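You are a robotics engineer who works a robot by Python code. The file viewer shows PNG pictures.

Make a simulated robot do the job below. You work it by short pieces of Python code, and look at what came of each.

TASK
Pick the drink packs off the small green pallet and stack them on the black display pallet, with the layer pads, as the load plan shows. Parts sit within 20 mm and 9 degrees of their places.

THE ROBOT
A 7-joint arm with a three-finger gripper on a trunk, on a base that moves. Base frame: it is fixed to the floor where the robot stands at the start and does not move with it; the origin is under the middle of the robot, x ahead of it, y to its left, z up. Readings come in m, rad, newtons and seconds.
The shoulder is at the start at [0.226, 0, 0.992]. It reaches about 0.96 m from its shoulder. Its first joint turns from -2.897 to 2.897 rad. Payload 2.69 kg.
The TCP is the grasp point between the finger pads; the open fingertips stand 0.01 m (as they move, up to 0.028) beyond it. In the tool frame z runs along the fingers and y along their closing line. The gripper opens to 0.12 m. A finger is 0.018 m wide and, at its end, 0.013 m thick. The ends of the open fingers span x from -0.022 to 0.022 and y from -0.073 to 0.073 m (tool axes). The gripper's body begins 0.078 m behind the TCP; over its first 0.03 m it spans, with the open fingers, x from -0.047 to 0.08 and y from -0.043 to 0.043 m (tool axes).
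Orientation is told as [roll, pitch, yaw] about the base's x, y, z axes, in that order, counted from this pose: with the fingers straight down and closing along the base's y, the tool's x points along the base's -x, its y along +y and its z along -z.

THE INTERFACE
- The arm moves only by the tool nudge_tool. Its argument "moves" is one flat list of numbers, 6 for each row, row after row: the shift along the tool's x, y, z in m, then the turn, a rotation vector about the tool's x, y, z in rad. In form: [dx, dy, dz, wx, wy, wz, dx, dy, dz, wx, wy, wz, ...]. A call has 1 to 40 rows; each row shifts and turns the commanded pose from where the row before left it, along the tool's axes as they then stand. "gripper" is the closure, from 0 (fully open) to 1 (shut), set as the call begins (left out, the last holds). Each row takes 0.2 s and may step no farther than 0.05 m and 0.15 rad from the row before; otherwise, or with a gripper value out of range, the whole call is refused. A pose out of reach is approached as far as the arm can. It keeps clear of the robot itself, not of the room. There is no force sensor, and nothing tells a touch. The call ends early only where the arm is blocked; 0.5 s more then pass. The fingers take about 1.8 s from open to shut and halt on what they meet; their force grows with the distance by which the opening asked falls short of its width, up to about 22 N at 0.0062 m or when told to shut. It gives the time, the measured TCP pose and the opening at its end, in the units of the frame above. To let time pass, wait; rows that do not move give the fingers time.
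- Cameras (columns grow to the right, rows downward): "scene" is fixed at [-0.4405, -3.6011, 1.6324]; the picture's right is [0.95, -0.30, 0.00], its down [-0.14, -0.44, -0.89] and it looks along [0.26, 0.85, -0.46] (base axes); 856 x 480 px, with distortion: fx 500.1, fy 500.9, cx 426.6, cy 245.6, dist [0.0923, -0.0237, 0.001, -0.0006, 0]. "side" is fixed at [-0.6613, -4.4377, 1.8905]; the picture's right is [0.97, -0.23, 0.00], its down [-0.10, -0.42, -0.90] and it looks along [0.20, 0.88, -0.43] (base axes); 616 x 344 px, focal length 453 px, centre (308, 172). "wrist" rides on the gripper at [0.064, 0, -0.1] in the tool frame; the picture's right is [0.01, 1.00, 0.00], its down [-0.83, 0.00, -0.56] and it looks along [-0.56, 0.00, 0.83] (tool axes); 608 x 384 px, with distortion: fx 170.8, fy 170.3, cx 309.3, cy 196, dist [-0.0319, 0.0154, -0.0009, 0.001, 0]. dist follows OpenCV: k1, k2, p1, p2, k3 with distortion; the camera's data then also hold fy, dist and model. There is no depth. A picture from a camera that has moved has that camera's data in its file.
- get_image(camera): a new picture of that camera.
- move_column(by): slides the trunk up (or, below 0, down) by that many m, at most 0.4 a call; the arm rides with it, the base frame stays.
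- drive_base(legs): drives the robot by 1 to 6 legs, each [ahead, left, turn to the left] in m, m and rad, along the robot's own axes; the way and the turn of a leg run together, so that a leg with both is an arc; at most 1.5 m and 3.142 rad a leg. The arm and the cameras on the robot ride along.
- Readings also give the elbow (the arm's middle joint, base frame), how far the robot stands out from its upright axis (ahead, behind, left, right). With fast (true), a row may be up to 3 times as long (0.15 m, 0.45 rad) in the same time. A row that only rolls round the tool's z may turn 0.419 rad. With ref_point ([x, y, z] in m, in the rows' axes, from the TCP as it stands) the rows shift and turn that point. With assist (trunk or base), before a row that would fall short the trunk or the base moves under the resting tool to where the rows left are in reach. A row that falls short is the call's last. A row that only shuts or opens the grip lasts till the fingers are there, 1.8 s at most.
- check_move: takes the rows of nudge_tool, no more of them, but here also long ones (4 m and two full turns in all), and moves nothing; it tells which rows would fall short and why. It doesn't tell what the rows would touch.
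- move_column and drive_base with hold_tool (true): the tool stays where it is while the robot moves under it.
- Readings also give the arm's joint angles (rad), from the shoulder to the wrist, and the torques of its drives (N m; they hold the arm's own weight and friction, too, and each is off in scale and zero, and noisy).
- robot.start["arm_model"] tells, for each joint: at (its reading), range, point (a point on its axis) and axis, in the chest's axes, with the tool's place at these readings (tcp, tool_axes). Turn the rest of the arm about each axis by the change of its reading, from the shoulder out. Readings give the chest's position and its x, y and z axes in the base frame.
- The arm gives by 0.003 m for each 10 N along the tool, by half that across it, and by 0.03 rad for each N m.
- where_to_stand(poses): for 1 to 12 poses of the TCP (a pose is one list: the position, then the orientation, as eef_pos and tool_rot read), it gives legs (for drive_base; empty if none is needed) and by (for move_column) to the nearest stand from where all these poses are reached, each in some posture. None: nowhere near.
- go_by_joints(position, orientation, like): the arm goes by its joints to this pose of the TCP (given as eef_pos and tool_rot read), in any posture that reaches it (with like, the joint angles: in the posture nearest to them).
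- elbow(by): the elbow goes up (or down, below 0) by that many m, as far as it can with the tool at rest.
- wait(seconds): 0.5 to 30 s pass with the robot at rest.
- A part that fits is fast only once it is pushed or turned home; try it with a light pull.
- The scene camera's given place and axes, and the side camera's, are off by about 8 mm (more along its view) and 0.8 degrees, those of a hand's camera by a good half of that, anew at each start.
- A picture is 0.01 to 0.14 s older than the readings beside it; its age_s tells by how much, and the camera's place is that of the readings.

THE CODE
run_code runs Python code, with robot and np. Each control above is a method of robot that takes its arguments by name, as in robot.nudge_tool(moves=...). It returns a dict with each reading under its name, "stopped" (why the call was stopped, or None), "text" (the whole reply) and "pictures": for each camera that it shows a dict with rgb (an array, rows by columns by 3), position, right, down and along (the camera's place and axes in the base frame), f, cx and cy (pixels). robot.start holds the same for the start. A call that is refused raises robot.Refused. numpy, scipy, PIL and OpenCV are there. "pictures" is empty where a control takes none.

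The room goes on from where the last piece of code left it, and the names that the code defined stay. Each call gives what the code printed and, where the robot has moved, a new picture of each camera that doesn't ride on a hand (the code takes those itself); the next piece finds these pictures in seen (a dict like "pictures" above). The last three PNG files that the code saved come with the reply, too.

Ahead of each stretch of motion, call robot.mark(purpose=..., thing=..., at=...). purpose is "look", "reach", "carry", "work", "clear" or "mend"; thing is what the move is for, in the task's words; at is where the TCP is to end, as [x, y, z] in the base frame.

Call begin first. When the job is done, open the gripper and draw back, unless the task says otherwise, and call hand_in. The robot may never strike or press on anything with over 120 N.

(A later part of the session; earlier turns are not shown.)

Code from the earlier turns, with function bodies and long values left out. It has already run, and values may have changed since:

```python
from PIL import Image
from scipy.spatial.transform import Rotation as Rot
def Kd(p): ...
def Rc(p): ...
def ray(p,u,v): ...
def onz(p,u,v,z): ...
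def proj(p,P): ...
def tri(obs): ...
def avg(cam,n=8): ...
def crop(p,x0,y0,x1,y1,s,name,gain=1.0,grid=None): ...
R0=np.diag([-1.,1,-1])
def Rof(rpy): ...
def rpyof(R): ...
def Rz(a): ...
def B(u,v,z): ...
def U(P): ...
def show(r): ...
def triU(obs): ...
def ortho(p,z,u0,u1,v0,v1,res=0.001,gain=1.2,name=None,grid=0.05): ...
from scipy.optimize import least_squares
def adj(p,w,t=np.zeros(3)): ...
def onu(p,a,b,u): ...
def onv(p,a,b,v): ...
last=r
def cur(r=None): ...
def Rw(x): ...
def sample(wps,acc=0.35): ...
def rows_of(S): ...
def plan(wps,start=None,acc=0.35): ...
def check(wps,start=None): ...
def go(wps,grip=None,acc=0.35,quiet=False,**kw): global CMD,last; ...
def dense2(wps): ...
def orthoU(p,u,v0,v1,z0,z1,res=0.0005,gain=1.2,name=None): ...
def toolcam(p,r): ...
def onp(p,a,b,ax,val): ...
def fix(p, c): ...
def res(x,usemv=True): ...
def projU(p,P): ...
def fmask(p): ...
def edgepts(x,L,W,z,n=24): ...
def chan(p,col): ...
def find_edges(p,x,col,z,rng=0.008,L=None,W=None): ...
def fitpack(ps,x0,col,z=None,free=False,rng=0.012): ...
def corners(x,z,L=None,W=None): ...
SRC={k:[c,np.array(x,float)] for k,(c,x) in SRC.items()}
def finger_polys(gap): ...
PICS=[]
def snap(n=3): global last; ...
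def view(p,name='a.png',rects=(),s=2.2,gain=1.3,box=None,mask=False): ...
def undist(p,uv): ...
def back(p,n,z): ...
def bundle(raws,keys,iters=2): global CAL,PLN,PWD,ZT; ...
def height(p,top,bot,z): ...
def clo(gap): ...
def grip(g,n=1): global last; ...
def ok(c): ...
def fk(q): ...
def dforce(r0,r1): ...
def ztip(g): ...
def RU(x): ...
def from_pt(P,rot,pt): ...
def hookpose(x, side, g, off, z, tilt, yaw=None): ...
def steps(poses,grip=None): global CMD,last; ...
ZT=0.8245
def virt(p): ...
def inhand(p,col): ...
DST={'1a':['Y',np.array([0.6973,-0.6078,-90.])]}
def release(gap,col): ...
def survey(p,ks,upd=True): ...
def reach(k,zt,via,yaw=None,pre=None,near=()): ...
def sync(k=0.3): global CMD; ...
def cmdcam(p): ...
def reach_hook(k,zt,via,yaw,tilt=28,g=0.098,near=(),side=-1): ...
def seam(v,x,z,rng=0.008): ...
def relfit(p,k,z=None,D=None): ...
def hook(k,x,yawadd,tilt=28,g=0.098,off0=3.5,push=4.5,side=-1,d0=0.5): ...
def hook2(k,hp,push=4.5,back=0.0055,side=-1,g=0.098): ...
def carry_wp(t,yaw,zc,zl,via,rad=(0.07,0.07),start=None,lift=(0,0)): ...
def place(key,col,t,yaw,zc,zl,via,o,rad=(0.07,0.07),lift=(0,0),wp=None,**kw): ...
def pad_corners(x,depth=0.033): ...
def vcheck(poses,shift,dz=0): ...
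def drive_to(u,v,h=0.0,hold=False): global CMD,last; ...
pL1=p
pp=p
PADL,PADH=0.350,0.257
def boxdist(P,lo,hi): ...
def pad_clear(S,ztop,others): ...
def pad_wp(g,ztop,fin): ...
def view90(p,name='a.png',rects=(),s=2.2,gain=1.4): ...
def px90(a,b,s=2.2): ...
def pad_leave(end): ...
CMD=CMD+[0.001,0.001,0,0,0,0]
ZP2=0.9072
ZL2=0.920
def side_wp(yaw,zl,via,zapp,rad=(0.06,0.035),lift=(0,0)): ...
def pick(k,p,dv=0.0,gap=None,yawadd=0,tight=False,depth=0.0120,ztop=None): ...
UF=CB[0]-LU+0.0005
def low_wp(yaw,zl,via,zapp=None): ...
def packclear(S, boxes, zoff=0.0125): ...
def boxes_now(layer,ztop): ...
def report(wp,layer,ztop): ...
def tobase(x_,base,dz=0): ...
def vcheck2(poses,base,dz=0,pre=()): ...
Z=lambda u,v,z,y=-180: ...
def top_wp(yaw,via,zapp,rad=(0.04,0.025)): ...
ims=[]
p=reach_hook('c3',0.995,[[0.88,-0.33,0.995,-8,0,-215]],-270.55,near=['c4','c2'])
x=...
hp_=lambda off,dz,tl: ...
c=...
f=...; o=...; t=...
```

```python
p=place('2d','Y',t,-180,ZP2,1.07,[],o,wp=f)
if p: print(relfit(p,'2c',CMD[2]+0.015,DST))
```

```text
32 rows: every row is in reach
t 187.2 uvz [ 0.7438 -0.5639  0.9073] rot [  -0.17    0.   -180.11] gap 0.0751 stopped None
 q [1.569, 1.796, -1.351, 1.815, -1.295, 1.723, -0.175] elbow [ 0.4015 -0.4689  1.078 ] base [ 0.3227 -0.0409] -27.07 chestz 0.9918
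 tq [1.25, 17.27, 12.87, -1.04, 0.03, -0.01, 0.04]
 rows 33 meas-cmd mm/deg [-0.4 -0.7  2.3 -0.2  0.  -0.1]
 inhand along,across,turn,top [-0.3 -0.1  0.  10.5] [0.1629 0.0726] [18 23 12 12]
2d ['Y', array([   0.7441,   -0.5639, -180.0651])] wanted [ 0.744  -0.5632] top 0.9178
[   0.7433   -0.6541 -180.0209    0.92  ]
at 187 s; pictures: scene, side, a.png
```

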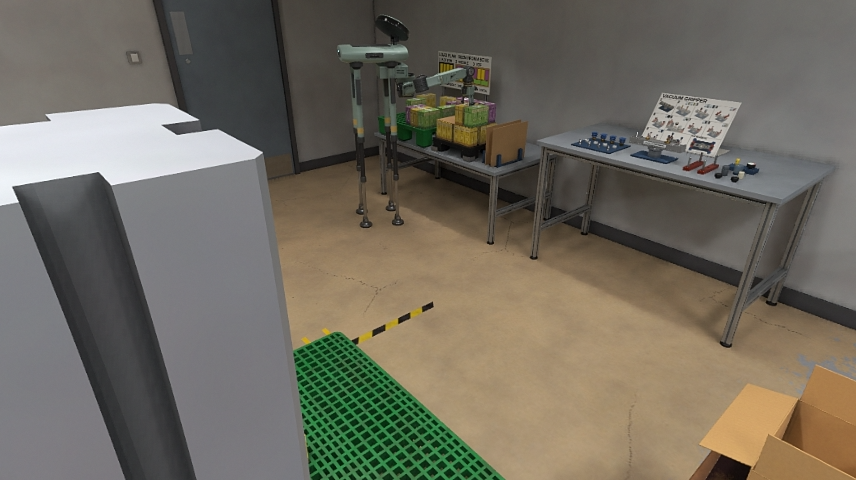

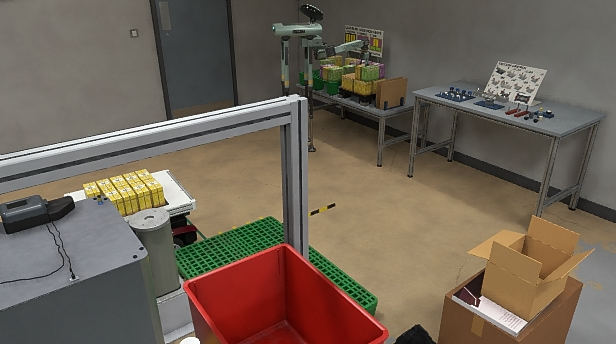

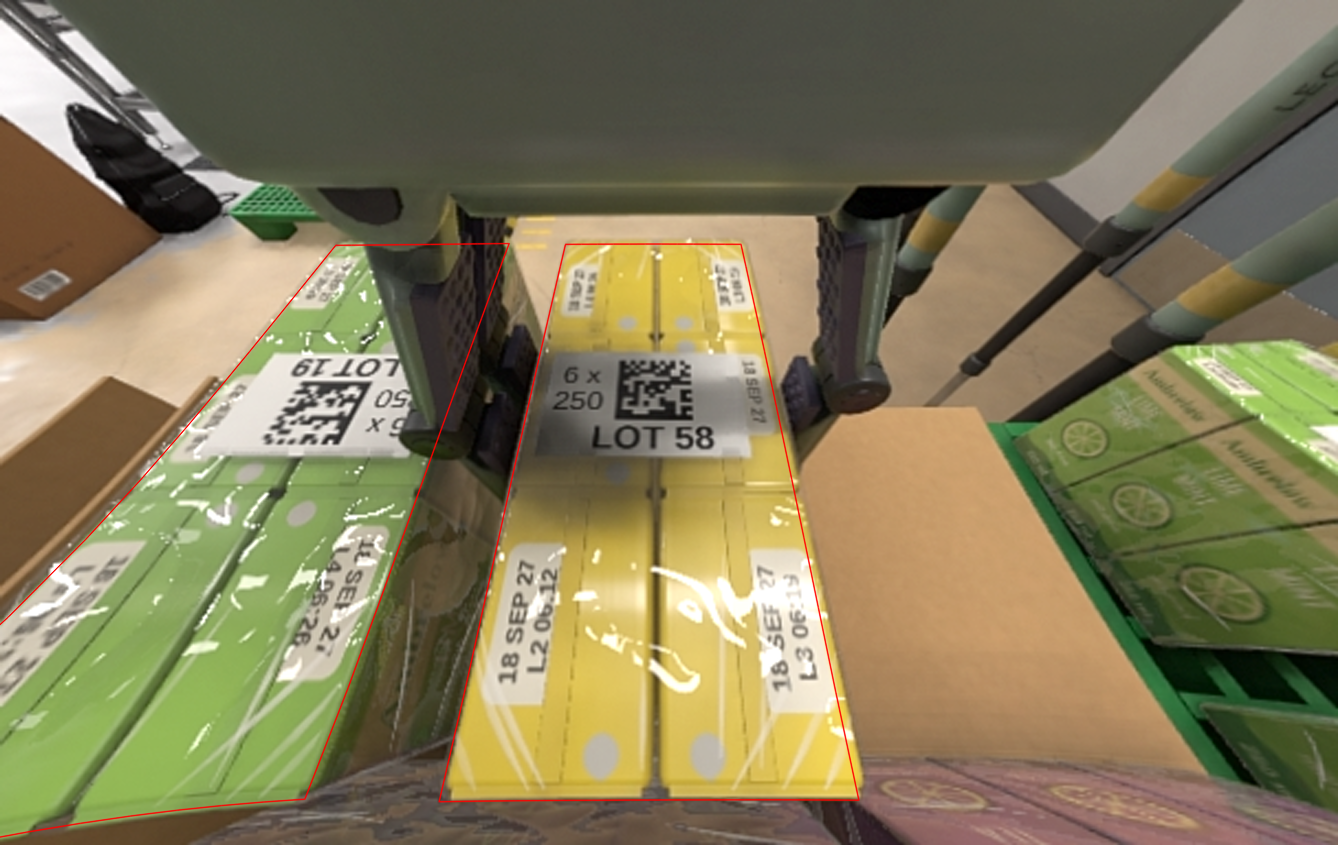

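```python
SRC['c4'][1]=np.array([1.165,0.069,95.3]); ZL2=0.919
release(0.0815,'Y')
p=reach('c4',0.995,[[0.92,-0.28,0.995,0,0,-140]],yaw=-84.7,near=['c6','c2'])
if p: print(relfit(p,'c4'))
```

```text
grip t 188.0 gap 0.0817 meas-cmd [-0.6  0.3 -0.3  0.1  0.  -0.2] None
21 rows: every row is in reach
t 192.5 uvz [1.1659 0.0684 0.8756] rot [ -0.17  -0.34 -84.82] gap 0.0817 stopped None
 q [-0.351, 1.785, -1.613, 0.86, -1.382, 1.684, -0.915] elbow [ 0.8807 -0.1454  1.0671] base [ 0.3227 -0.0409] -27.07 chestz 0.9905
 tq [0.95, 24.42, 8.15, -0.58, -0.04, -0.13, 0.1]
 rows 21 meas-cmd mm/deg [ 0.9 -0.6 -2.4 -0.2 -0.3 -0.1]
c4 Y [ 1.1651  0.0684 95.0715] [0.1628 0.0721] [24 24 12 12] 0.17 was [ 1.165  0.069 95.3  ]
c6 none
c2 P [ 1.0911 -0.0824 -1.4936] [0.1629 0.0694] [12 11 11  0] 0.51 was [ 1.0912 -0.0855 -0.2069]
[ 1.1637  0.0683 95.1289  0.8267]
at 193 s; pictures: scene, side, a.png
```

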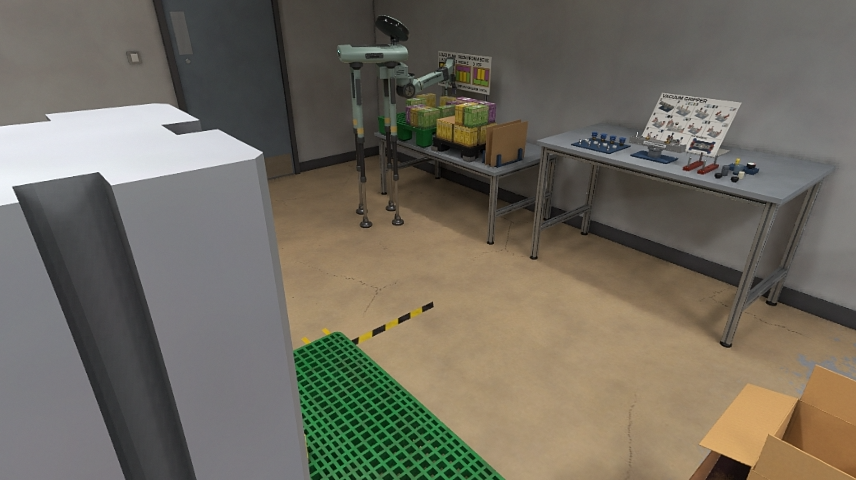

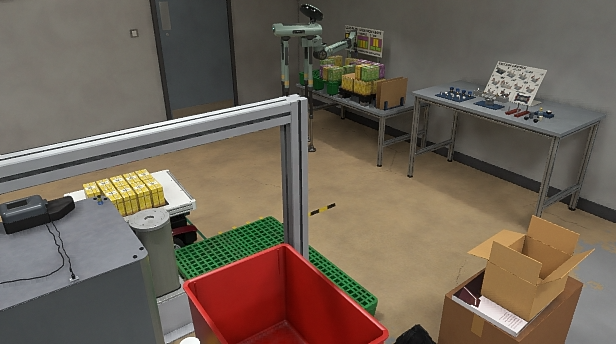

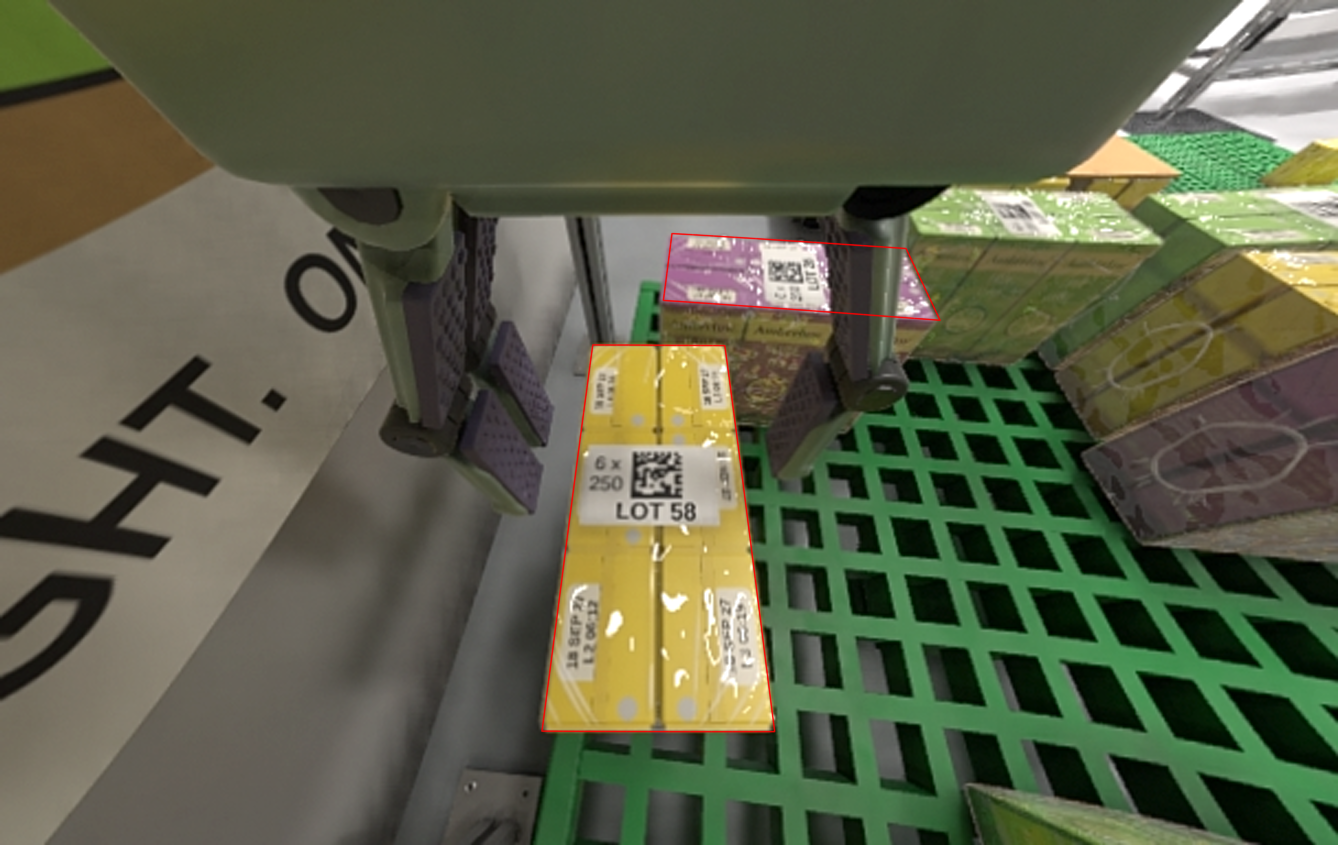

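```python
o=pick('c4',p,yawadd=-180,gap=0.088)
if o is not None and last['finger_gap']>0.07:
    t=[UF,-0.4628]
    def f(tt,zc):
        s=CMD
        return [([s[0],s[1],s[2]+0.04,0,0,s[5]],0.02,0.6),([s[0]-0.05,s[1],1.0,0,0,s[5]-5],(0.035,0.08),0.8),([0.93,-0.2,1.075,0,0,-140],0.15,0.9),([tt[0],tt[1],1.07,0,0,-180],(0.04,0.025),0.8),([tt[0],tt[1],zc+0.008,0,0,-180],0,0.6),([tt[0],tt[1],zc-0.0035,0,0,-180],0,0.15)]
    report(f(t,ZP2),'2',ZL2)
    S=plan(f(t,ZP2),acc=0.25); dmin=packclear(S,[b[1:] for b in boxes_now('2',ZL2)]).min()
    if dmin>=12: p=place('2e','Y',t,-180,ZP2-0.001,1.07,[],o,wp=f)
```

```text
rel [ 1.1637  0.0683 95.1289  0.8267]
 rows 5 meas-cmd mm/deg [ 0.2  1.  -0.4 -0.1 -0.3  0. ]
 grip t 195.1 gap 0.0749 meas-cmd [ 0.7  0.3 -1.1 -0.1 -0.2  0. ] None
 inhand along,across,turn,top [ 1.  -0.3 -0.  10.9] [0.1638 0.0725] [18 22 12 12]
{'c2': 29, '2a': 24, '2b': 14, '2d': 25}
30 rows: every row is in reach
t 201.5 uvz [ 0.7451 -0.4631  0.9085] rot [   0.06   -0.17 -180.05] gap 0.0749 stopped None
 q [1.607, 1.819, -1.276, 2.101, -1.208, 1.693, 0.084] elbow [ 0.3887 -0.4585  1.0877] base [ 0.3226 -0.0409] -27.07 chestz 0.99
 tq [0.46, 13.05, 10.34, -1.8, -0.23, -0.23, -0.04]
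 rows 31 meas-cmd mm/deg [ 0.1 -0.3  4.6  0.1 -0.2 -0. ]
 inhand along,across,turn,top [ 0.5  0.   0.1 11. ] [0.163  0.0725] [18 22 12 12]
2e ['Y', array([   0.7445,   -0.4631, -179.9738])] wanted [ 0.744  -0.4628] top 0.9195
at 202 s; pictures: scene, side, a.png
```

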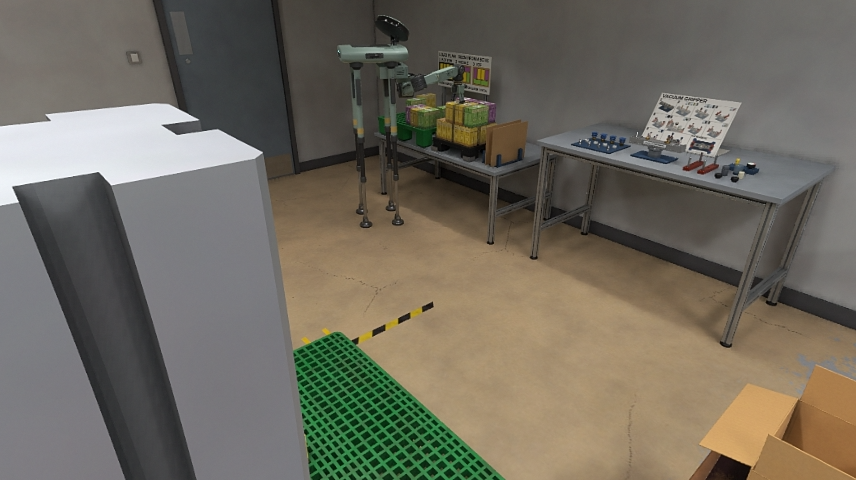

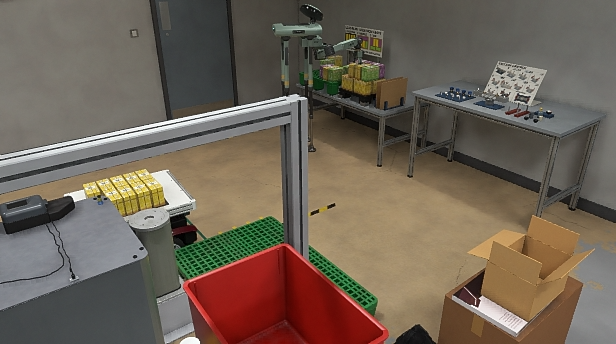

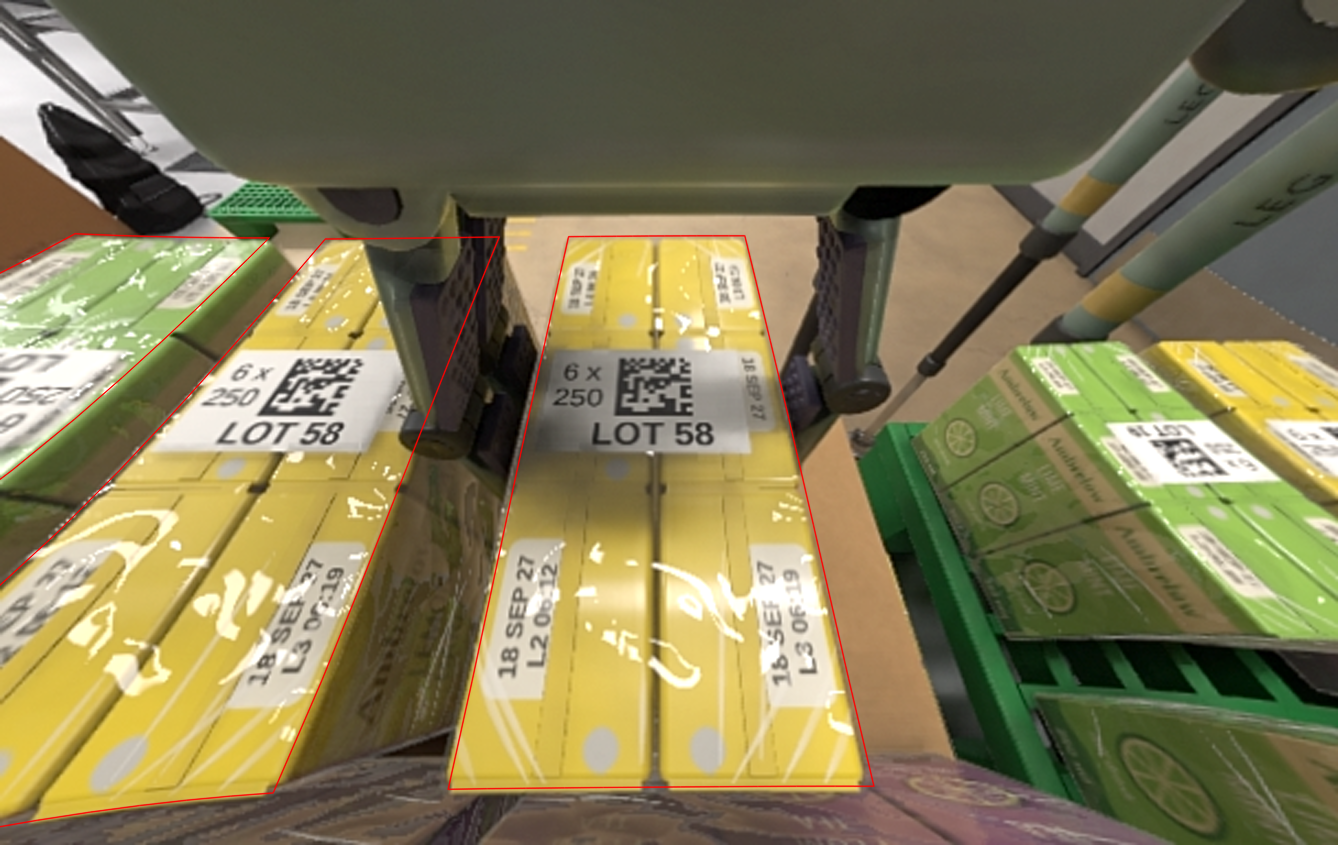

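```python
def handpts(g):
    zt=ztip(g); P=[]
    for s,xw in((-1,0.009),(1,0.022)):
        for x_ in(-xw,xw):
            P+=[[x_,s*g/2,zt],[x_,s*(g/2+0.013),zt],[x_,s*(g/2+0.014),zt-0.025],[x_,s*(g/2+0.022),zt-0.047]]
    P+=[[x_,y_,z_] for x_ in(-0.047,0.02,0.085) for y_ in(-0.045,0.045) for z_ in(-0.078,-0.12)]
    P+=[[x_,y_,z_] for x_ in(-0.05,0.05) for y_ in(-0.05,0.05) for z_ in(-0.18,-0.235)]
    return np.array(P)
def handclear(wp,layer,ztop,g,skip=3,extra=()):
    S=plan(wp)[skip:]; S=np.concatenate([np.linspace(S[i],S[i+1],3,endpoint=False) for i in range(len(S)-1)]+[S[-1:]])
    L=handpts(g); bx=boxes_now(layer,ztop)+[('stack',[0.655,-0.70,0.6],[0.925,-0.328,ztop-0.13]),('board',[1.25,-0.33,0.87],[1.3,0.34,1.17])]+list(extra); out={}
    for k,lo,hi in bx:
        d=min(boxdist(s_[:3]+L@RU(s_).T,lo,hi).min() for s_ in S)
        if d<0.04: out[k]=int(d*1000)
    print(' hand clearance',out); return out
def reach_wp(pre,zt,via,r2=0.04):
    return [([CMD[0],CMD[1],zt,0,0,CMD[5]],(zt-CMD[2]-0.05,0.1),0.9)]+[(w,0.25,1) for w in via]+[(pre+[0,0,r2,0,0,0],(0.1,r2),1),(pre,0,0.7)]
release(0.084,'Y')
pre=np.array([0.909,-0.1795,0.878,0,0,-180.5])
wp=[([CMD[0],CMD[1],0.995,0,0,-180],(0.035,0.08),0.9),([0.905,-0.19,0.99,0,0,-180.5],(0.07,0.06),1),(pre,0,0.8)]
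hc=handclear(wp,'2',ZL2,0.084,skip=4)
if ok(check(wp)) and min([v_ for k_,v_ in hc.items() if k_ not in('2d','2e')]+[99])>=10:
    robot.mark(purpose='reach',thing='green drink pack',at=B(0.909,-0.18,0.813).tolist())
    go(wp); p=snap(); survey(p,['b1','a1','a2','a3']); print(relfit(p,'b1')); view(p,rects=[corners(SRC[j][1],ZT) for j in('b1','a1','a2','a3')])
```

```text
grip t 202.2 gap 0.0847 meas-cmd [ 0.8 -1.  -0.4  0.  -0.2 -0. ] None
 hand clearance {'b1': 29}
14 rows: every row is in reach
t 205.3 uvz [ 0.9088 -0.181   0.8773] rot [   0.     -0.06 -180.62] gap 0.0847 stopped None
 q [0.777, 1.904, -1.395, 2.157, -1.196, 1.527, 0.942] elbow [ 0.6659 -0.449   1.1167] base [ 0.3227 -0.0409] -27.07 chestz 0.9913
 tq [1.06, 12.47, 9.64, -1.8, -0.14, -0.06, 0.01]
 rows 14 meas-cmd mm/deg [-0.2 -1.5 -0.7  0.  -0.1 -0.1]
b1 G [ 0.9091 -0.1791 -0.5907] [0.1632 0.0719] [22 21 12 12] 0.21 was [ 0.9104 -0.1803 -0.5299]
a1 G [ 0.714  -0.1816  3.1694] [0.1629 0.0711] [12 12 12  0] 0.13 was [ 0.7154 -0.1835  3.1731]
a2 Y [ 0.7136 -0.0944 -1.7221] [0.1629 0.0721] [ 0 12  6  0] 0.12 was [ 0.7153 -0.0958 -1.5546]
a3 none
[ 0.9094 -0.1779 -0.3464  0.826 ]
at 205 s; pictures: scene, side, a.png
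```

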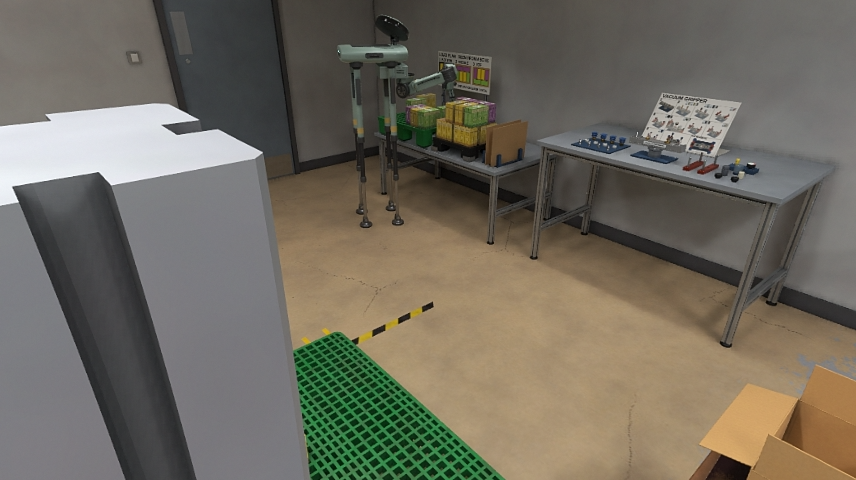

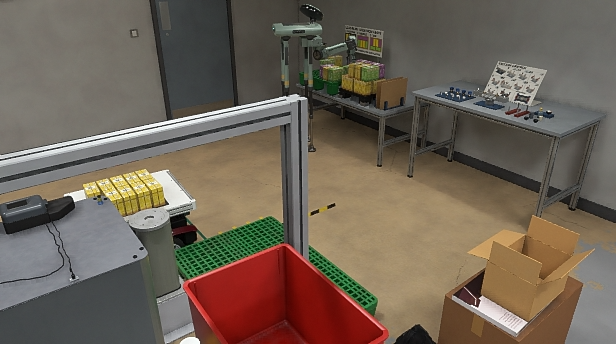

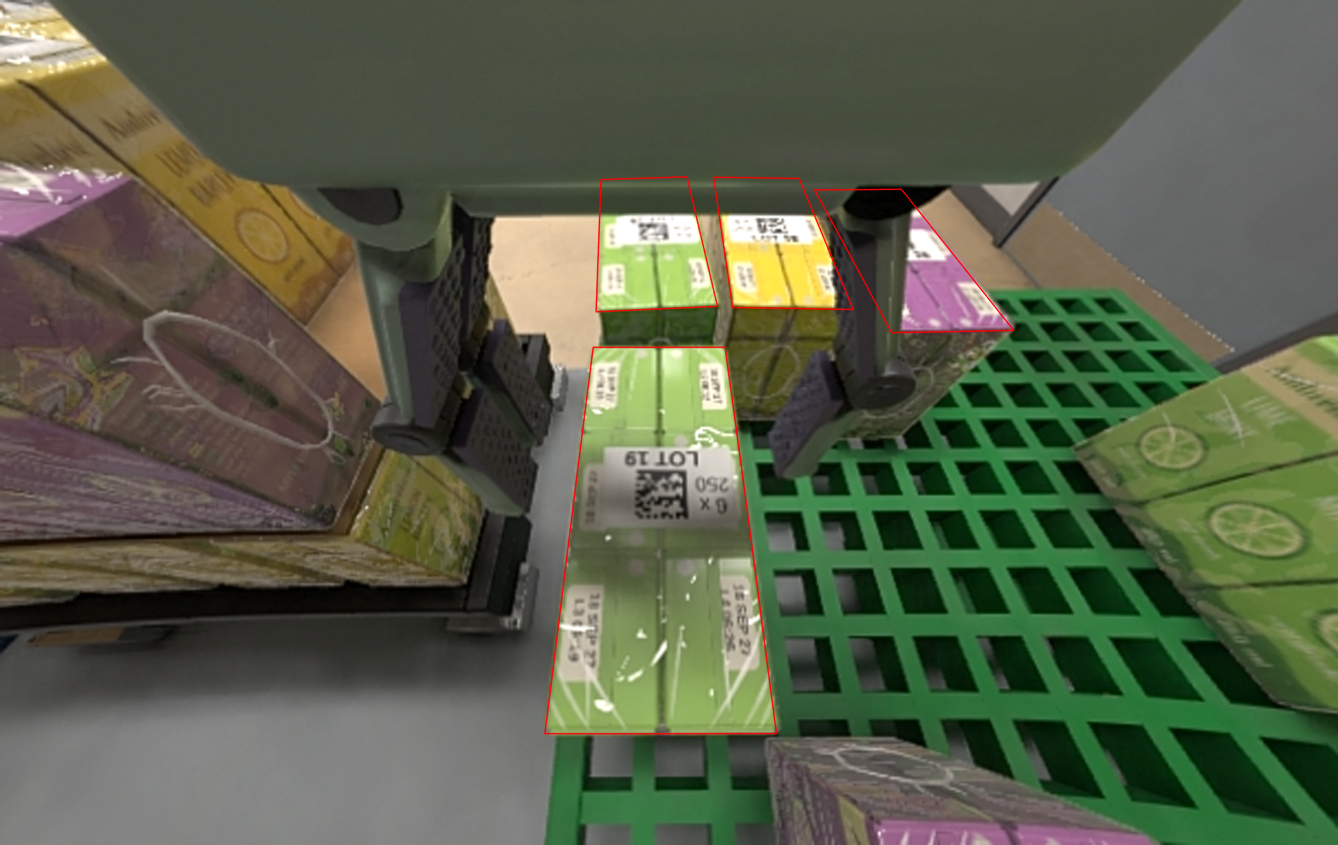

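```python
o=pick('b1',p,yawadd=-180,ztop=0.8255)
if o is not None and last['finger_gap']>0.07:
    t=[UF,-0.3682]
    def f(tt,zc):
        s=CMD
        return [([s[0],s[1],1.075,0,0,s[5]],(0.10,0.08),0.8),([tt[0],tt[1],1.07,0,0,-180],(0.04,0.025),0.8),([tt[0],tt[1],zc+0.008,0,0,-180],0,0.6),([tt[0],tt[1],zc-0.0035,0,0,-180],0,0.15)]
    report(f(t,ZP2),'2',ZL2)
    S=plan(f(t,ZP2),acc=0.25); dmin=packclear(S,[b[1:] for b in boxes_now('2',ZL2)]).min()
    if dmin>=12: p=place('2f','G',t,-180,ZP2-0.001,1.07,[],o,wp=f)
```

```text
rel [ 0.9092 -0.1779 -0.3658  0.8255]
 rows 5 meas-cmd mm/deg [ 0.2 -0.6  1.5 -0.1 -0.1 -0.3]
 grip t 207.5 gap 0.0751 meas-cmd [ 0.2 -1.1  1.3  0.1 -0.1 -0.3] None
 inhand along,across,turn,top [ 1.1 -0.1  0.1 10.6] [0.164  0.0725] [17 21 12 12]
{'a1': 25, 'a2': 26, 'c2': 22, '2b': 14, '2e': 19}
21 rows: every row is in reach
t 212.3 uvz [ 0.7437 -0.3698  0.9087] rot [   0.      0.17 -179.93] gap 0.0751 stopped None
 q [1.557, 1.78, -1.164, 2.325, -1.138, 1.71, 0.372] elbow [ 0.405  -0.4689  1.0766] base [ 0.3227 -0.0409] -27.07 chestz 0.9899
 tq [0.84, 11.35, 8.43, -2.42, -0.07, -0.21, 0.01]
 rows 22 meas-cmd mm/deg [-1.4 -1.6  4.8  0.   0.2  0.1]
 inhand along,across,turn,top [ 0.8 -0.2  0.  10.5] [0.1636 0.0725] [18 23 12 12]
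2f ['G', array([   0.743 ,   -0.3698, -179.8974])] wanted [ 0.744  -0.3682] top 0.9192
at 212 s; pictures: scene, side, a.png
```

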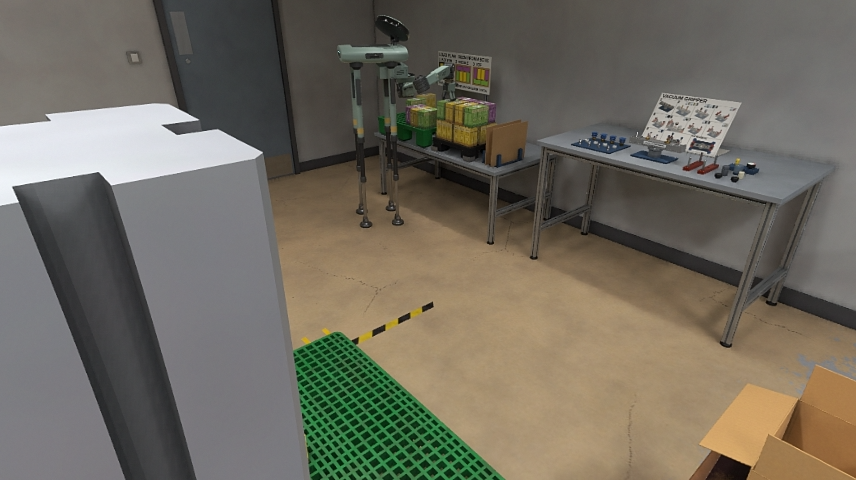

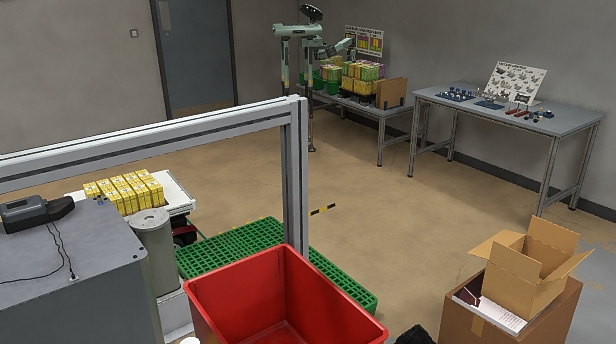

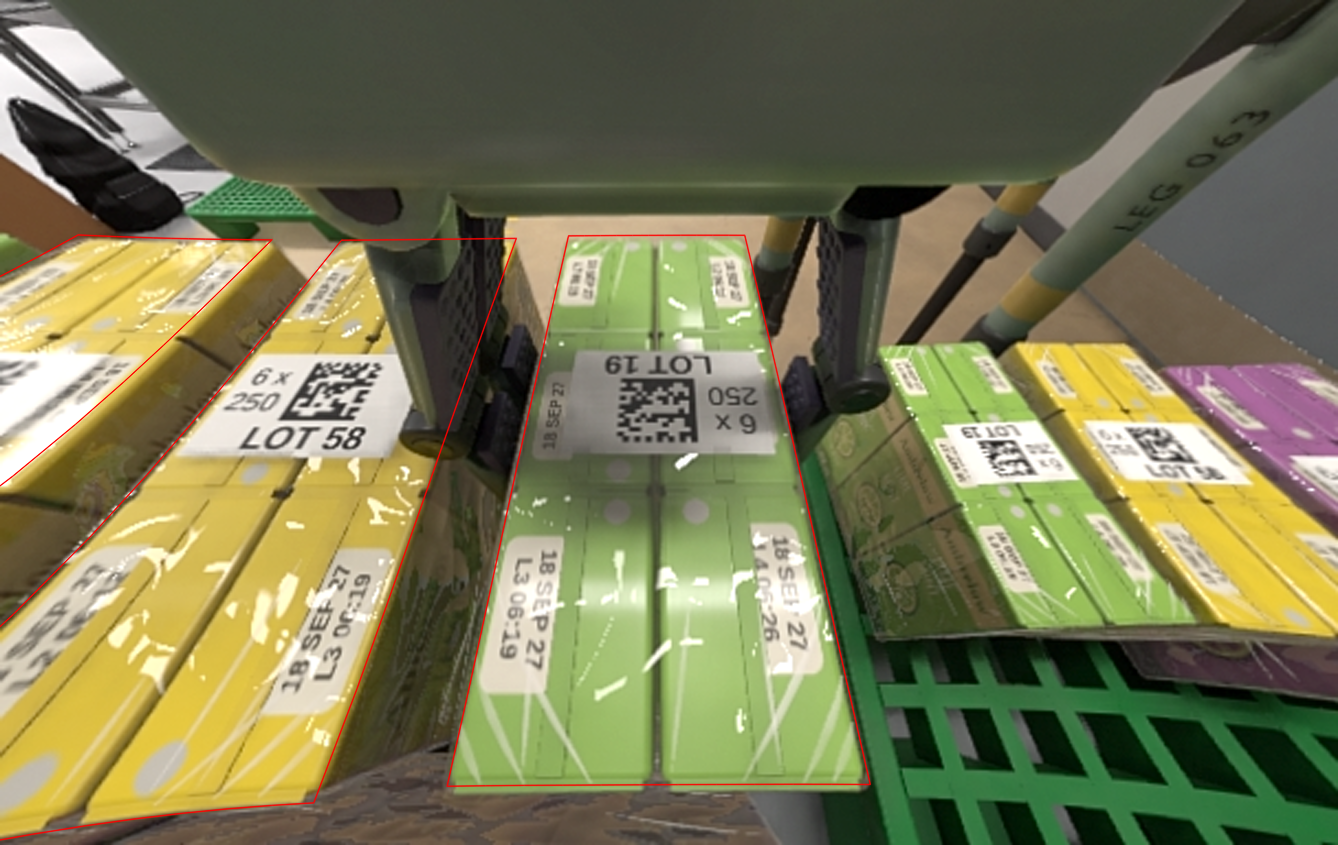

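```python
def pad_wp2(g,ztop,fin):
    u,v=g[:2]
    return [([u,v,g[2]+0.13,0,0,g[5]],(0.04,0.04),0.7),
            ([u-0.04,v+0.045,1.07,8,0,-179],0.05,0.9),
            ([u-0.07,-0.68,1.12,38,0,-169],0.07,0.9),
            ([0.71,-0.58,1.09,70,0,-130],0.06,0.9),
            ([fin[0],fin[1],ztop+0.075,90,0,-90],0.04,0.9),
            ([fin[0],fin[1],ztop+0.032,90,0,-90],0,0.6)]
g2=np.array([0.830,-0.845,0.818,0,0,-180.]); fin2=np.array([0.6675,-0.5135,0.9265,90,0,-90])
S2=plan(pad_wp2(g2,0.924,fin2),start=g2); print((pad_clear(S2,0.924,[-0.906])*1000).round().T)
def sh2base(su,sv,h): return (su-0.226*np.cos(np.radians(h)),sv-0.226*np.sin(np.radians(h)),h)
for su,sv in[(0.16,-0.77),(0.19,-0.77),(0.19,-0.72),(0.16,-0.72),(0.21,-0.80)]:
    for dz in(0,0.04):
        vcheck2([g2+[0,0,0.07,0,0,0]]+list(S2[::2])+[fin2,fin2+[-0.05,0,0,0,0,0]],np.round(sh2base(su,sv,-27),3),dz,[CMD+[0,0,0.09,0,0,0]])
```

```text
[[145. 145. 145. 145. 145. 141. 132. 124. 113.  99.  89.  80.  72.  64.  60.  56.  55.  55.  60.  67.  73.  76.  77.  76.  73.  60.  40.  32.]
 [ 59.  59.  59.  59.  59.  60.  61.  64.  63.  61.  67.  78.  90. 103. 115. 129. 141. 152. 162. 172. 183. 194. 208. 225. 245. 260. 257. 253.]]
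[ -0.041  -0.667 -27.   ] 0 18 would fall short: row 8, 9, 10, 11, 12, 13 (row 8: joint 2, 6 at its end (1 is at the shoulder); short by 0.011 m and 0.035 rad; another posture of the arm reaches the last pose; with assist the robot looks for a place from which the rows are in reach)
[ -0.041  -0.667 -27.   ] 0.04 18 would fall short: row 9, 10, 11, 12 (row 9: joint 2, 6 at its end (1 is at the shoulder); short by 0.014 m and 0.07 rad; another posture of the arm reaches the last pose; with assist the robot looks for a place from which the rows are in reach)
[ -0.011  -0.667 -27.   ] 0 18 would fall short: row 8, 9, 10, 11, 12, 13 (row 8: joint 2, 6 at its end (1 is at the shoulder); short by 0.022 m and 0.087 rad; another posture of the arm reaches the last pose; with assist the robot looks for a place from which the rows are in reach)
[ -0.011  -0.667 -27.   ] 0.04 18 would fall short: row 9, 10, 11, 12, 13 (row 9: joint 2, 6 at its end (1 is at the shoulder); short by 0.033 m and 0.157 rad; another posture of the arm reaches the last pose; with assist the robot looks for a place from which the rows are in reach)
[ -0.011  -0.617 -27.   ] 0 18 would fall short: row 8, 9, 10, 11, 12, 13 (row 8: joint 2, 6 at its end (1 is at the shoulder); short by 0.012 m and 0.052 rad; another posture of the arm reaches the last pose; with assist the robot looks for a place from which the rows are in reach)
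[ -0.011  -0.617 -27.   ] 0.04 18 would fall short: row 9, 10, 11, 12 (row 9: joint 2, 6 at its end (1 is at the shoulder); short by 0.022 m and 0.105 rad; another posture of the arm reaches the last pose; with assist the robot looks for a place from which the rows are in reach)
[ -0.041  -0.617 -27.   ] 0 18 would fall short: row 9, 10, 11, 12 (row 9: joint 2, 6 at its end (1 is at the shoulder); short by 0.052 m and 0.244 rad; another posture of the arm reaches the last pose; with assist the robot looks for a place from which the rows are in reach)
[ -0.041  -0.617 -27.   ] 0.04 18 would fall short: row 10, 11 (row 10: joint 2, 6 at its end (1 is at the shoulder); short by 0.041 m and 0.244 rad; another posture of the arm reaches the last pose; with assist the robot looks for a place from which the rows are in reach)
[  0.009  -0.697 -27.   ] 0 18 would fall short: row 8, 9, 10, 11, 12, 13, 14, 18 (row 8: joint 2, 6 at its end (1 is at the shoulder); short by 0.03 m and 0.105 rad; another posture of the arm reaches the last pose; with assist the robot looks for a place from which the rows are in reach)
[  0.009  -0.697 -27.   ] 0.04 18 would fall short: row 9, 10, 11, 12, 13, 14 (row 9: joint 2, 6 at its end (1 is at the shoulder); short by 0.047 m and 0.227 rad; another posture of the arm reaches the last pose; with assist the robot looks for a place from which the rows are in reach)
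at 212 s; pictures: scene, side
```

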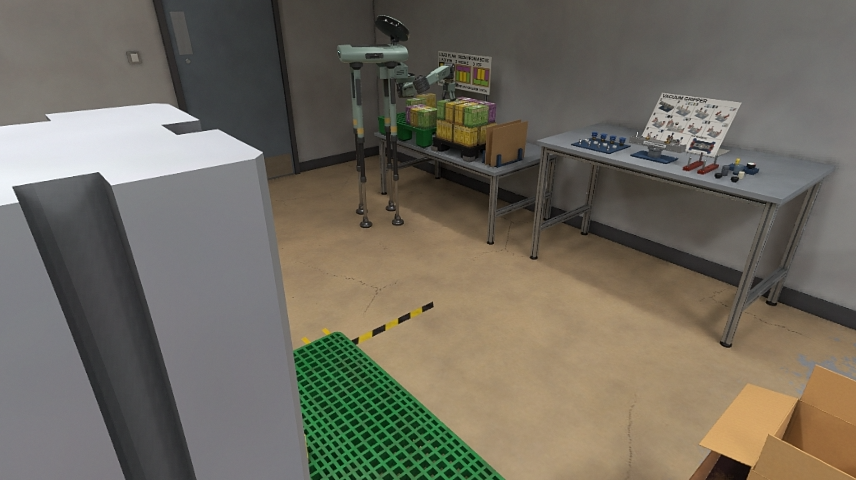

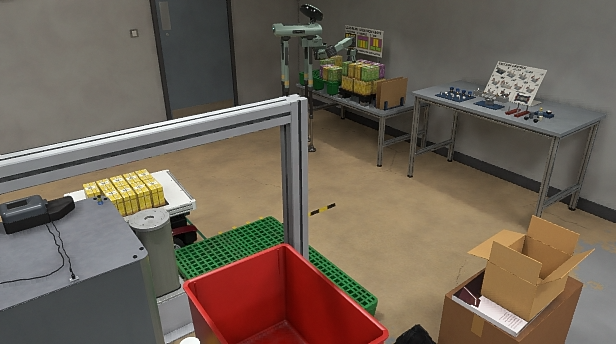

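```python
PSI=np.radians(np.arange(-40,91,3.0))
def armmargin(W,Tz,sh):
    # W wrist points, Tz tool z axes (n x 3); best joint margin (rad) over the elbow's places on the right side
    d=W-sh; D=np.linalg.norm(d,axis=1); n=d/D[:,None]; L=0.3615
    right=np.cross(n,[0,0,1.]); right/=np.linalg.norm(right,axis=1)[:,None]; up=np.cross(right,n)
    h=np.sqrt(np.maximum(L*L-D*D/4,1e-6))
    off=right[:,None]*np.cos(PSI)[None,:,None]+up[:,None]*np.sin(PSI)[None,:,None]
    E=d[:,None]/2+h[:,None,None]*off; ua=E/np.linalg.norm(E,axis=2)[...,None]; fa=d[:,None]-E; fa/=np.linalg.norm(fa,axis=2)[...,None]
    N=np.cross(ua,fa); N/=np.linalg.norm(N,axis=2)[...,None]
    ax3=ua*np.cos(0.097)+np.cross(N,ua)*(-np.sin(0.097))
    q2=np.pi/2+np.arcsin(ax3[...,2]); q6=np.arccos(np.clip((fa*Tz[:,None]).sum(2),-1,1))
    b=np.cross(N,fa); q5=np.arctan2((Tz[:,None]*N).sum(2),(Tz[:,None]*b).sum(2)); q5=np.where(q5>0.5,q5-2*np.pi,q5)
    q3=np.arccos(np.clip(-(np.cross(N,ax3)[...,2])/np.sqrt(1-ax3[...,2]**2)*-1,-1,1))
    m=np.minimum.reduce([2.164-q2,2.007-q6,q5+2.862,2.566-q3]); j=m.argmax(1)
    return np.minimum(m.max(1),np.minimum((0.715-D)*6,(D-0.215)*4)),np.stack([q2,q3,q5,q6],2)[np.arange(len(W)),j],j
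def posemargin(S,sh):
    Tz=np.array([RU(s_)[:,2] for s_ in S]); return armmargin(S[:,:3]-0.2354*Tz,Tz,np.array(sh))
print(posemargin(S2,[0.16,-0.77,0.992])[0].round(2)); print(posemargin(np.array([[0.6645,-0.5147,0.8205,90,0,-90.],[0.8296,-0.798,0.888,0,0,-180]]),[0.145,-0.77,0.992]))
def pad_path(y,g,ztop,fin):
    Q=y[:18].reshape(3,6)*[1,1,1,100,100,100]
    return [([g[0],g[1],g[2]+0.10,0,0,g[5]],(0.02,0.04),0.7),(Q[0],0.06,0.9),(Q[1],0.06,0.9),(Q[2],0.05,0.9),([fin[0],fin[1],ztop+0.06,90,0,-90],0.025,0.9),([fin[0],fin[1],ztop+0.03,90,0,-90],0,0.6)]
ga,gb=np.meshgrid(np.linspace(-1,1,9),np.linspace(0,1,7)); PADP=np.stack([ga.ravel()*PADL/2,0*ga.ravel(),-0.005+gb.ravel()*PADH],1)
def sdf(P,lo,hi):
    q=np.maximum(np.array(lo)-P,P-np.array(hi)); return np.linalg.norm(np.maximum(q,0),axis=-1)+np.minimum(q.max(-1),0)
def pad_opt(g,ztop,fin,others,shz,y0,sh0,marg=0.10):
    def parts(y):
        K=np.array([g]+[np.array(w[0],float) for w in pad_path(y,g,ztop,fin)[:-1]])
        S=np.concatenate([np.linspace(K[i],K[i+1],6,endpoint=False) for i in range(len(K)-1)]+[K[-1:]])
        S[7:-2]=(S[6:-3]+2*S[7:-2]+S[8:-1])/4
        S=np.r_[S,[fin,fin+[-0.05,0,0,0,0,0]]]
        R=Rot.from_euler('xyz',S[:,3:],degrees=True).as_matrix()@R0
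        m=armmargin(S[:,:3]-0.2354*R[:,:,2],R[:,:,2],np.r_[y[18:20],shz])[0]
        P=S[6:-2,None,:3]+np.einsum('nij,kj->nki',R[6:-2],PADP)
        c=[sdf(P,[0.655,-0.70,0.6],[0.925,-0.328,ztop]).min(1),sdf(P,[0.70,-0.93,0.5],[0.96,-0.78,0.62]).min(1)]+[sdf(P,[0.655,v-0.06,0.5],[1.005,v+0.002,0.823]).min(1) for v in others]
        dp=np.linalg.norm(np.diff(S[:-2,:3],axis=0),axis=1)/0.048; da=(Rot.from_matrix(R[:-3]).inv()*Rot.from_matrix(R[1:-2])).magnitude()/0.143
        return m,np.array(c),dp,da
    def f(y):
        m,c,dp,da=parts(y)
        return np.r_[np.maximum(marg-m,0)*30,np.maximum(0.04-c,0).ravel()*150,0.6*dp,0.6*da,(y[18:20]-sh0)*3]
    s=least_squares(f,np.r_[y0,sh0],diff_step=2e-3,max_nfev=60); m,c,dp,da=parts(s.x)
    print('shoulder',s.x[18:20],'margin',m.min().round(3),'clear',c.min(1).round(3),'len',np.maximum(dp,da).sum().round(1)); print((s.x[:18].reshape(3,6)*[1,1,1,100,100,100]).round(3)); return s.x
Ra,Rb=Rot.from_matrix(RU(g2)@R0),Rot.from_matrix(RU(fin2)@R0)
def geo(t_):
    e=(Ra*Rot.from_rotvec((Ra.inv()*Rb).as_rotvec()*t_)).as_euler('xyz',degrees=True); e[2]-=360*(e[2]>0); return e/100
y0=np.r_[0.80,-0.80,1.05,geo(0.15),0.75,-0.70,1.10,geo(0.45),0.70,-0.58,1.06,geo(0.75)]
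y2=pad_opt(g2,0.924,fin2,[-0.906],1.032,y0,np.array([0.17,-0.72]))
```

```text
[ 0.23  0.22  0.21  0.17  0.13  0.1   0.1   0.1   0.05  0.01 -0.02 -0.04 -0.05 -0.06 -0.06 -0.05 -0.03 -0.03 -0.01  0.01  0.04  0.08  0.1   0.15
  0.16  0.1   0.08  0.07]
(array([0.0774, 0.1041]), array([[ 2.0134,  2.4886, -2.7802,  1.7046],
       [ 1.8342,  1.7324, -1.2863,  1.6905]]), array([31, 18]))
shoulder [ 0.1432 -0.8077] margin 0.098 clear [0.04  0.046 0.04 ] len 16.9
[[   0.794   -0.763    1.017   14.323   13.771 -165.654]
 [   0.764   -0.68     1.081   39.571   24.05  -146.249]
 [   0.722   -0.612    1.056   72.64    18.715 -111.515]]
at 212 s; pictures: none, as the robot has not moved
```

```python
S2=plan(pad_path(y2,g2,0.924,fin2),start=g2); print((pad_clear(S2,0.924,[-0.906])*1000).round().T)
for su,sv in[(0.145,-0.80),(0.16,-0.80),(0.13,-0.80),(0.15,-0.77),(0.15,-0.74)]:
    vcheck2([g2+[0,0,0.07,0,0,0]]+list(S2[::2])+[fin2,fin2+[-0.05,0,0,0,0,0]],np.round(sh2base(su,sv,-27),3),0.04,[CMD+[0,0,0.05,0,0,0]])
```

```text
[[145. 145. 145. 145. 138. 111.  84.  63.  48.  40.  37.  37.  36.  36.  39.  39.  40.  41.  42.  47.  52.  38.  30.]
 [ 59.  59.  59.  59.  57.  52.  50.  47.  43.  40.  38.  36.  43.  57.  76.  98. 124. 153. 183. 218. 253. 256. 252.]]
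[ -0.056  -0.697 -27.   ] 0.04 16 every row is in reach
[ -0.041  -0.697 -27.   ] 0.04 16 every row is in reach
[ -0.071  -0.697 -27.   ] 0.04 16 every row is in reach
[ -0.051  -0.667 -27.   ] 0.04 16 every row is in reach
[ -0.051  -0.637 -27.   ] 0.04 16 every row is in reach
at 212 s; pictures: scene, side
```

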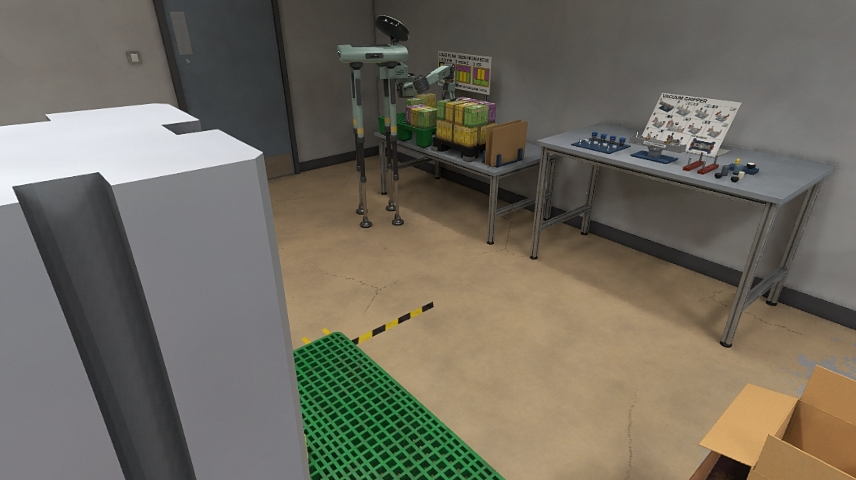

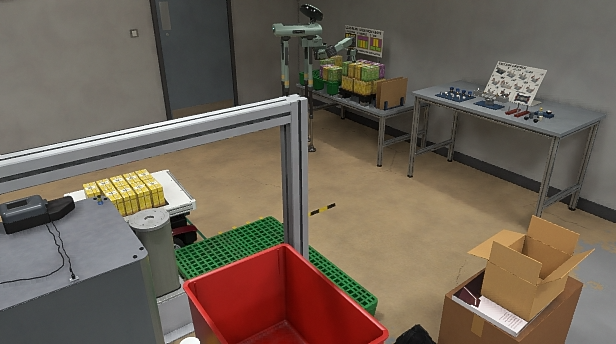

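```python
release(0.0808,'G')
go([([CMD[0],CMD[1],0.975,0,0,-180],(0.018,0.05),0.9),([0.88,-0.30,0.98,0,0,-180],0,0.9)])
robot.mark(purpose='reach',thing='layer pad',at=B(*g2[:3]).tolist())
z0=last['chest position'][2]; by=min(0.04,last['trunk travel left (down, up)'][1]-0.002)
last=robot.move_column(by=by); show(last); CMD[2]+=last['chest position'][2]-z0
pL2=snap(); view(pL2,rects=[corners(d[1],ZL2) for k,d in DST.items() if k[0]=='2'])
for k in DST:
    if k[0]=='2': print(k,DST[k][1],fitpack([pL2],DST[k][1],DST[k][0],z=ZL2,free=True))
drive_to(-0.046,-0.665,-27)
wp=[([0.80,-0.85,1.0,0,0,-180],0.08,1),([0.830,-0.845,0.89,0,0,-180],0,0.8)]
hc=handclear(wp,'2',ZL2,0.08,skip=0,extra=[('pad3',[0.655,-0.91,0.5],[1.005,-0.84,0.823])])
if ok(check(wp)) and min(list(hc.values())+[99])>15:
    go(wp,grip=clo(0.056)); p=snap()
    ortho(cmdcam(p),0.823,0.62,0.95,-0.95,-0.72,0.0003,1.6,name='b.png',grid=0.02)
```

```text
grip t 212.9 gap 0.0799 meas-cmd [-0.6 -0.5 -0.3  0.3  0.1  0. ] None
t 214.9 uvz [ 0.8802 -0.3016  0.9801] rot [   0.11   -0.06 -179.93] gap 0.0809 stopped None
 q [1.082, 1.977, -1.19, 2.002, -1.04, 1.719, 0.569] elbow [ 0.5677 -0.4646  1.1449] base [ 0.3227 -0.0409] -27.07 chestz 0.9902
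 tq [1.1, 12.58, 9.5, -2.4, -0.12, -0.09, 0.05]
 rows 8 meas-cmd mm/deg [ 0.2 -1.6  0.1  0.1 -0.1  0.1]
t 216.0 uvz [ 0.8799 -0.3007  1.0181] rot [   0.      0.11 -180.05] gap 0.0809 stopped None
 q [1.082, 1.969, -1.189, 2.007, -1.045, 1.719, 0.572] elbow [ 0.5666 -0.4687  1.1835] base [ 0.3227 -0.0409] -27.07 chestz 1.0312
 tq [0.66, 13.3, 9.67, -2.64, 0.01, 0.03, 0.0]
2a [  0.8808  -0.6035 -90.0361] {'x': array([  0.8798,  -0.6012, -89.4464]), 'dims': array([0.163 , 0.0713]), 'n': array([12, 21,  0, 12]), 'rms': 0.3483758999897018}
2b [  0.8796  -0.4255 -90.0807] {'x': array([  0.8781,  -0.4231, -90.0856]), 'dims': array([0.1633, 0.0711]), 'n': array([24,  5, 12, 12]), 'rms': 0.2314409067978069}
2c [   0.7433   -0.6592 -179.8435] {'x': array([   0.7465,   -0.6566, -180.7839]), 'dims': array([0.1587, 0.0721]), 'n': array([21, 17,  7, 11]), 'rms': 0.27010049870356306}
2d [   0.7441   -0.5639 -180.0651] {'x': array([   0.7448,   -0.5621, -180.6656]), 'dims': array([0.1629, 0.0723]), 'n': array([12,  2,  0, 12]), 'rms': 0.14983655320819766}
2e [   0.7445   -0.4631 -179.9738] None
2f [   0.743    -0.3698 -179.8974] {'x': array([   0.7467,   -0.3705, -179.6153]), 'dims': array([0.1598, 0.0721]), 'n': array([ 0, 24, 10,  4]), 'rms': 0.14198600813692108}
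t 221.9 uvz [ 0.5119 -0.9282  1.0191] rot [   0.      0.11 -180.05] gap 0.0809 stopped None
 q [1.082, 1.97, -1.187, 2.005, -1.045, 1.721, 0.572] elbow [ 0.1978 -1.0922  1.1827] base [-0.0419 -0.6671] -26.78 chestz 1.0321
 tq [0.37, 12.73, 9.33, -2.59, -0.02, -0.04, 0.03]
 hand clearance {}
12 rows: every row is in reach
t 224.7 uvz [ 0.8297 -0.8447  0.8907] rot [   0.      0.   -180.05] gap 0.0567 stopped None
 q [0.087, 1.777, -1.686, 0.88, -1.339, 1.616, 0.316] elbow [ 0.4779 -0.9224  1.101 ] base [-0.0418 -0.6668] -26.78 chestz 1.0309
 tq [0.86, 24.79, 8.27, -0.83, -0.12, -0.1, 0.11]
 rows 12 meas-cmd mm/deg [-0.3  0.3  0.7  0.   0.  -0. ]
at 225 s; pictures: scene, side, a.png, b.png
```

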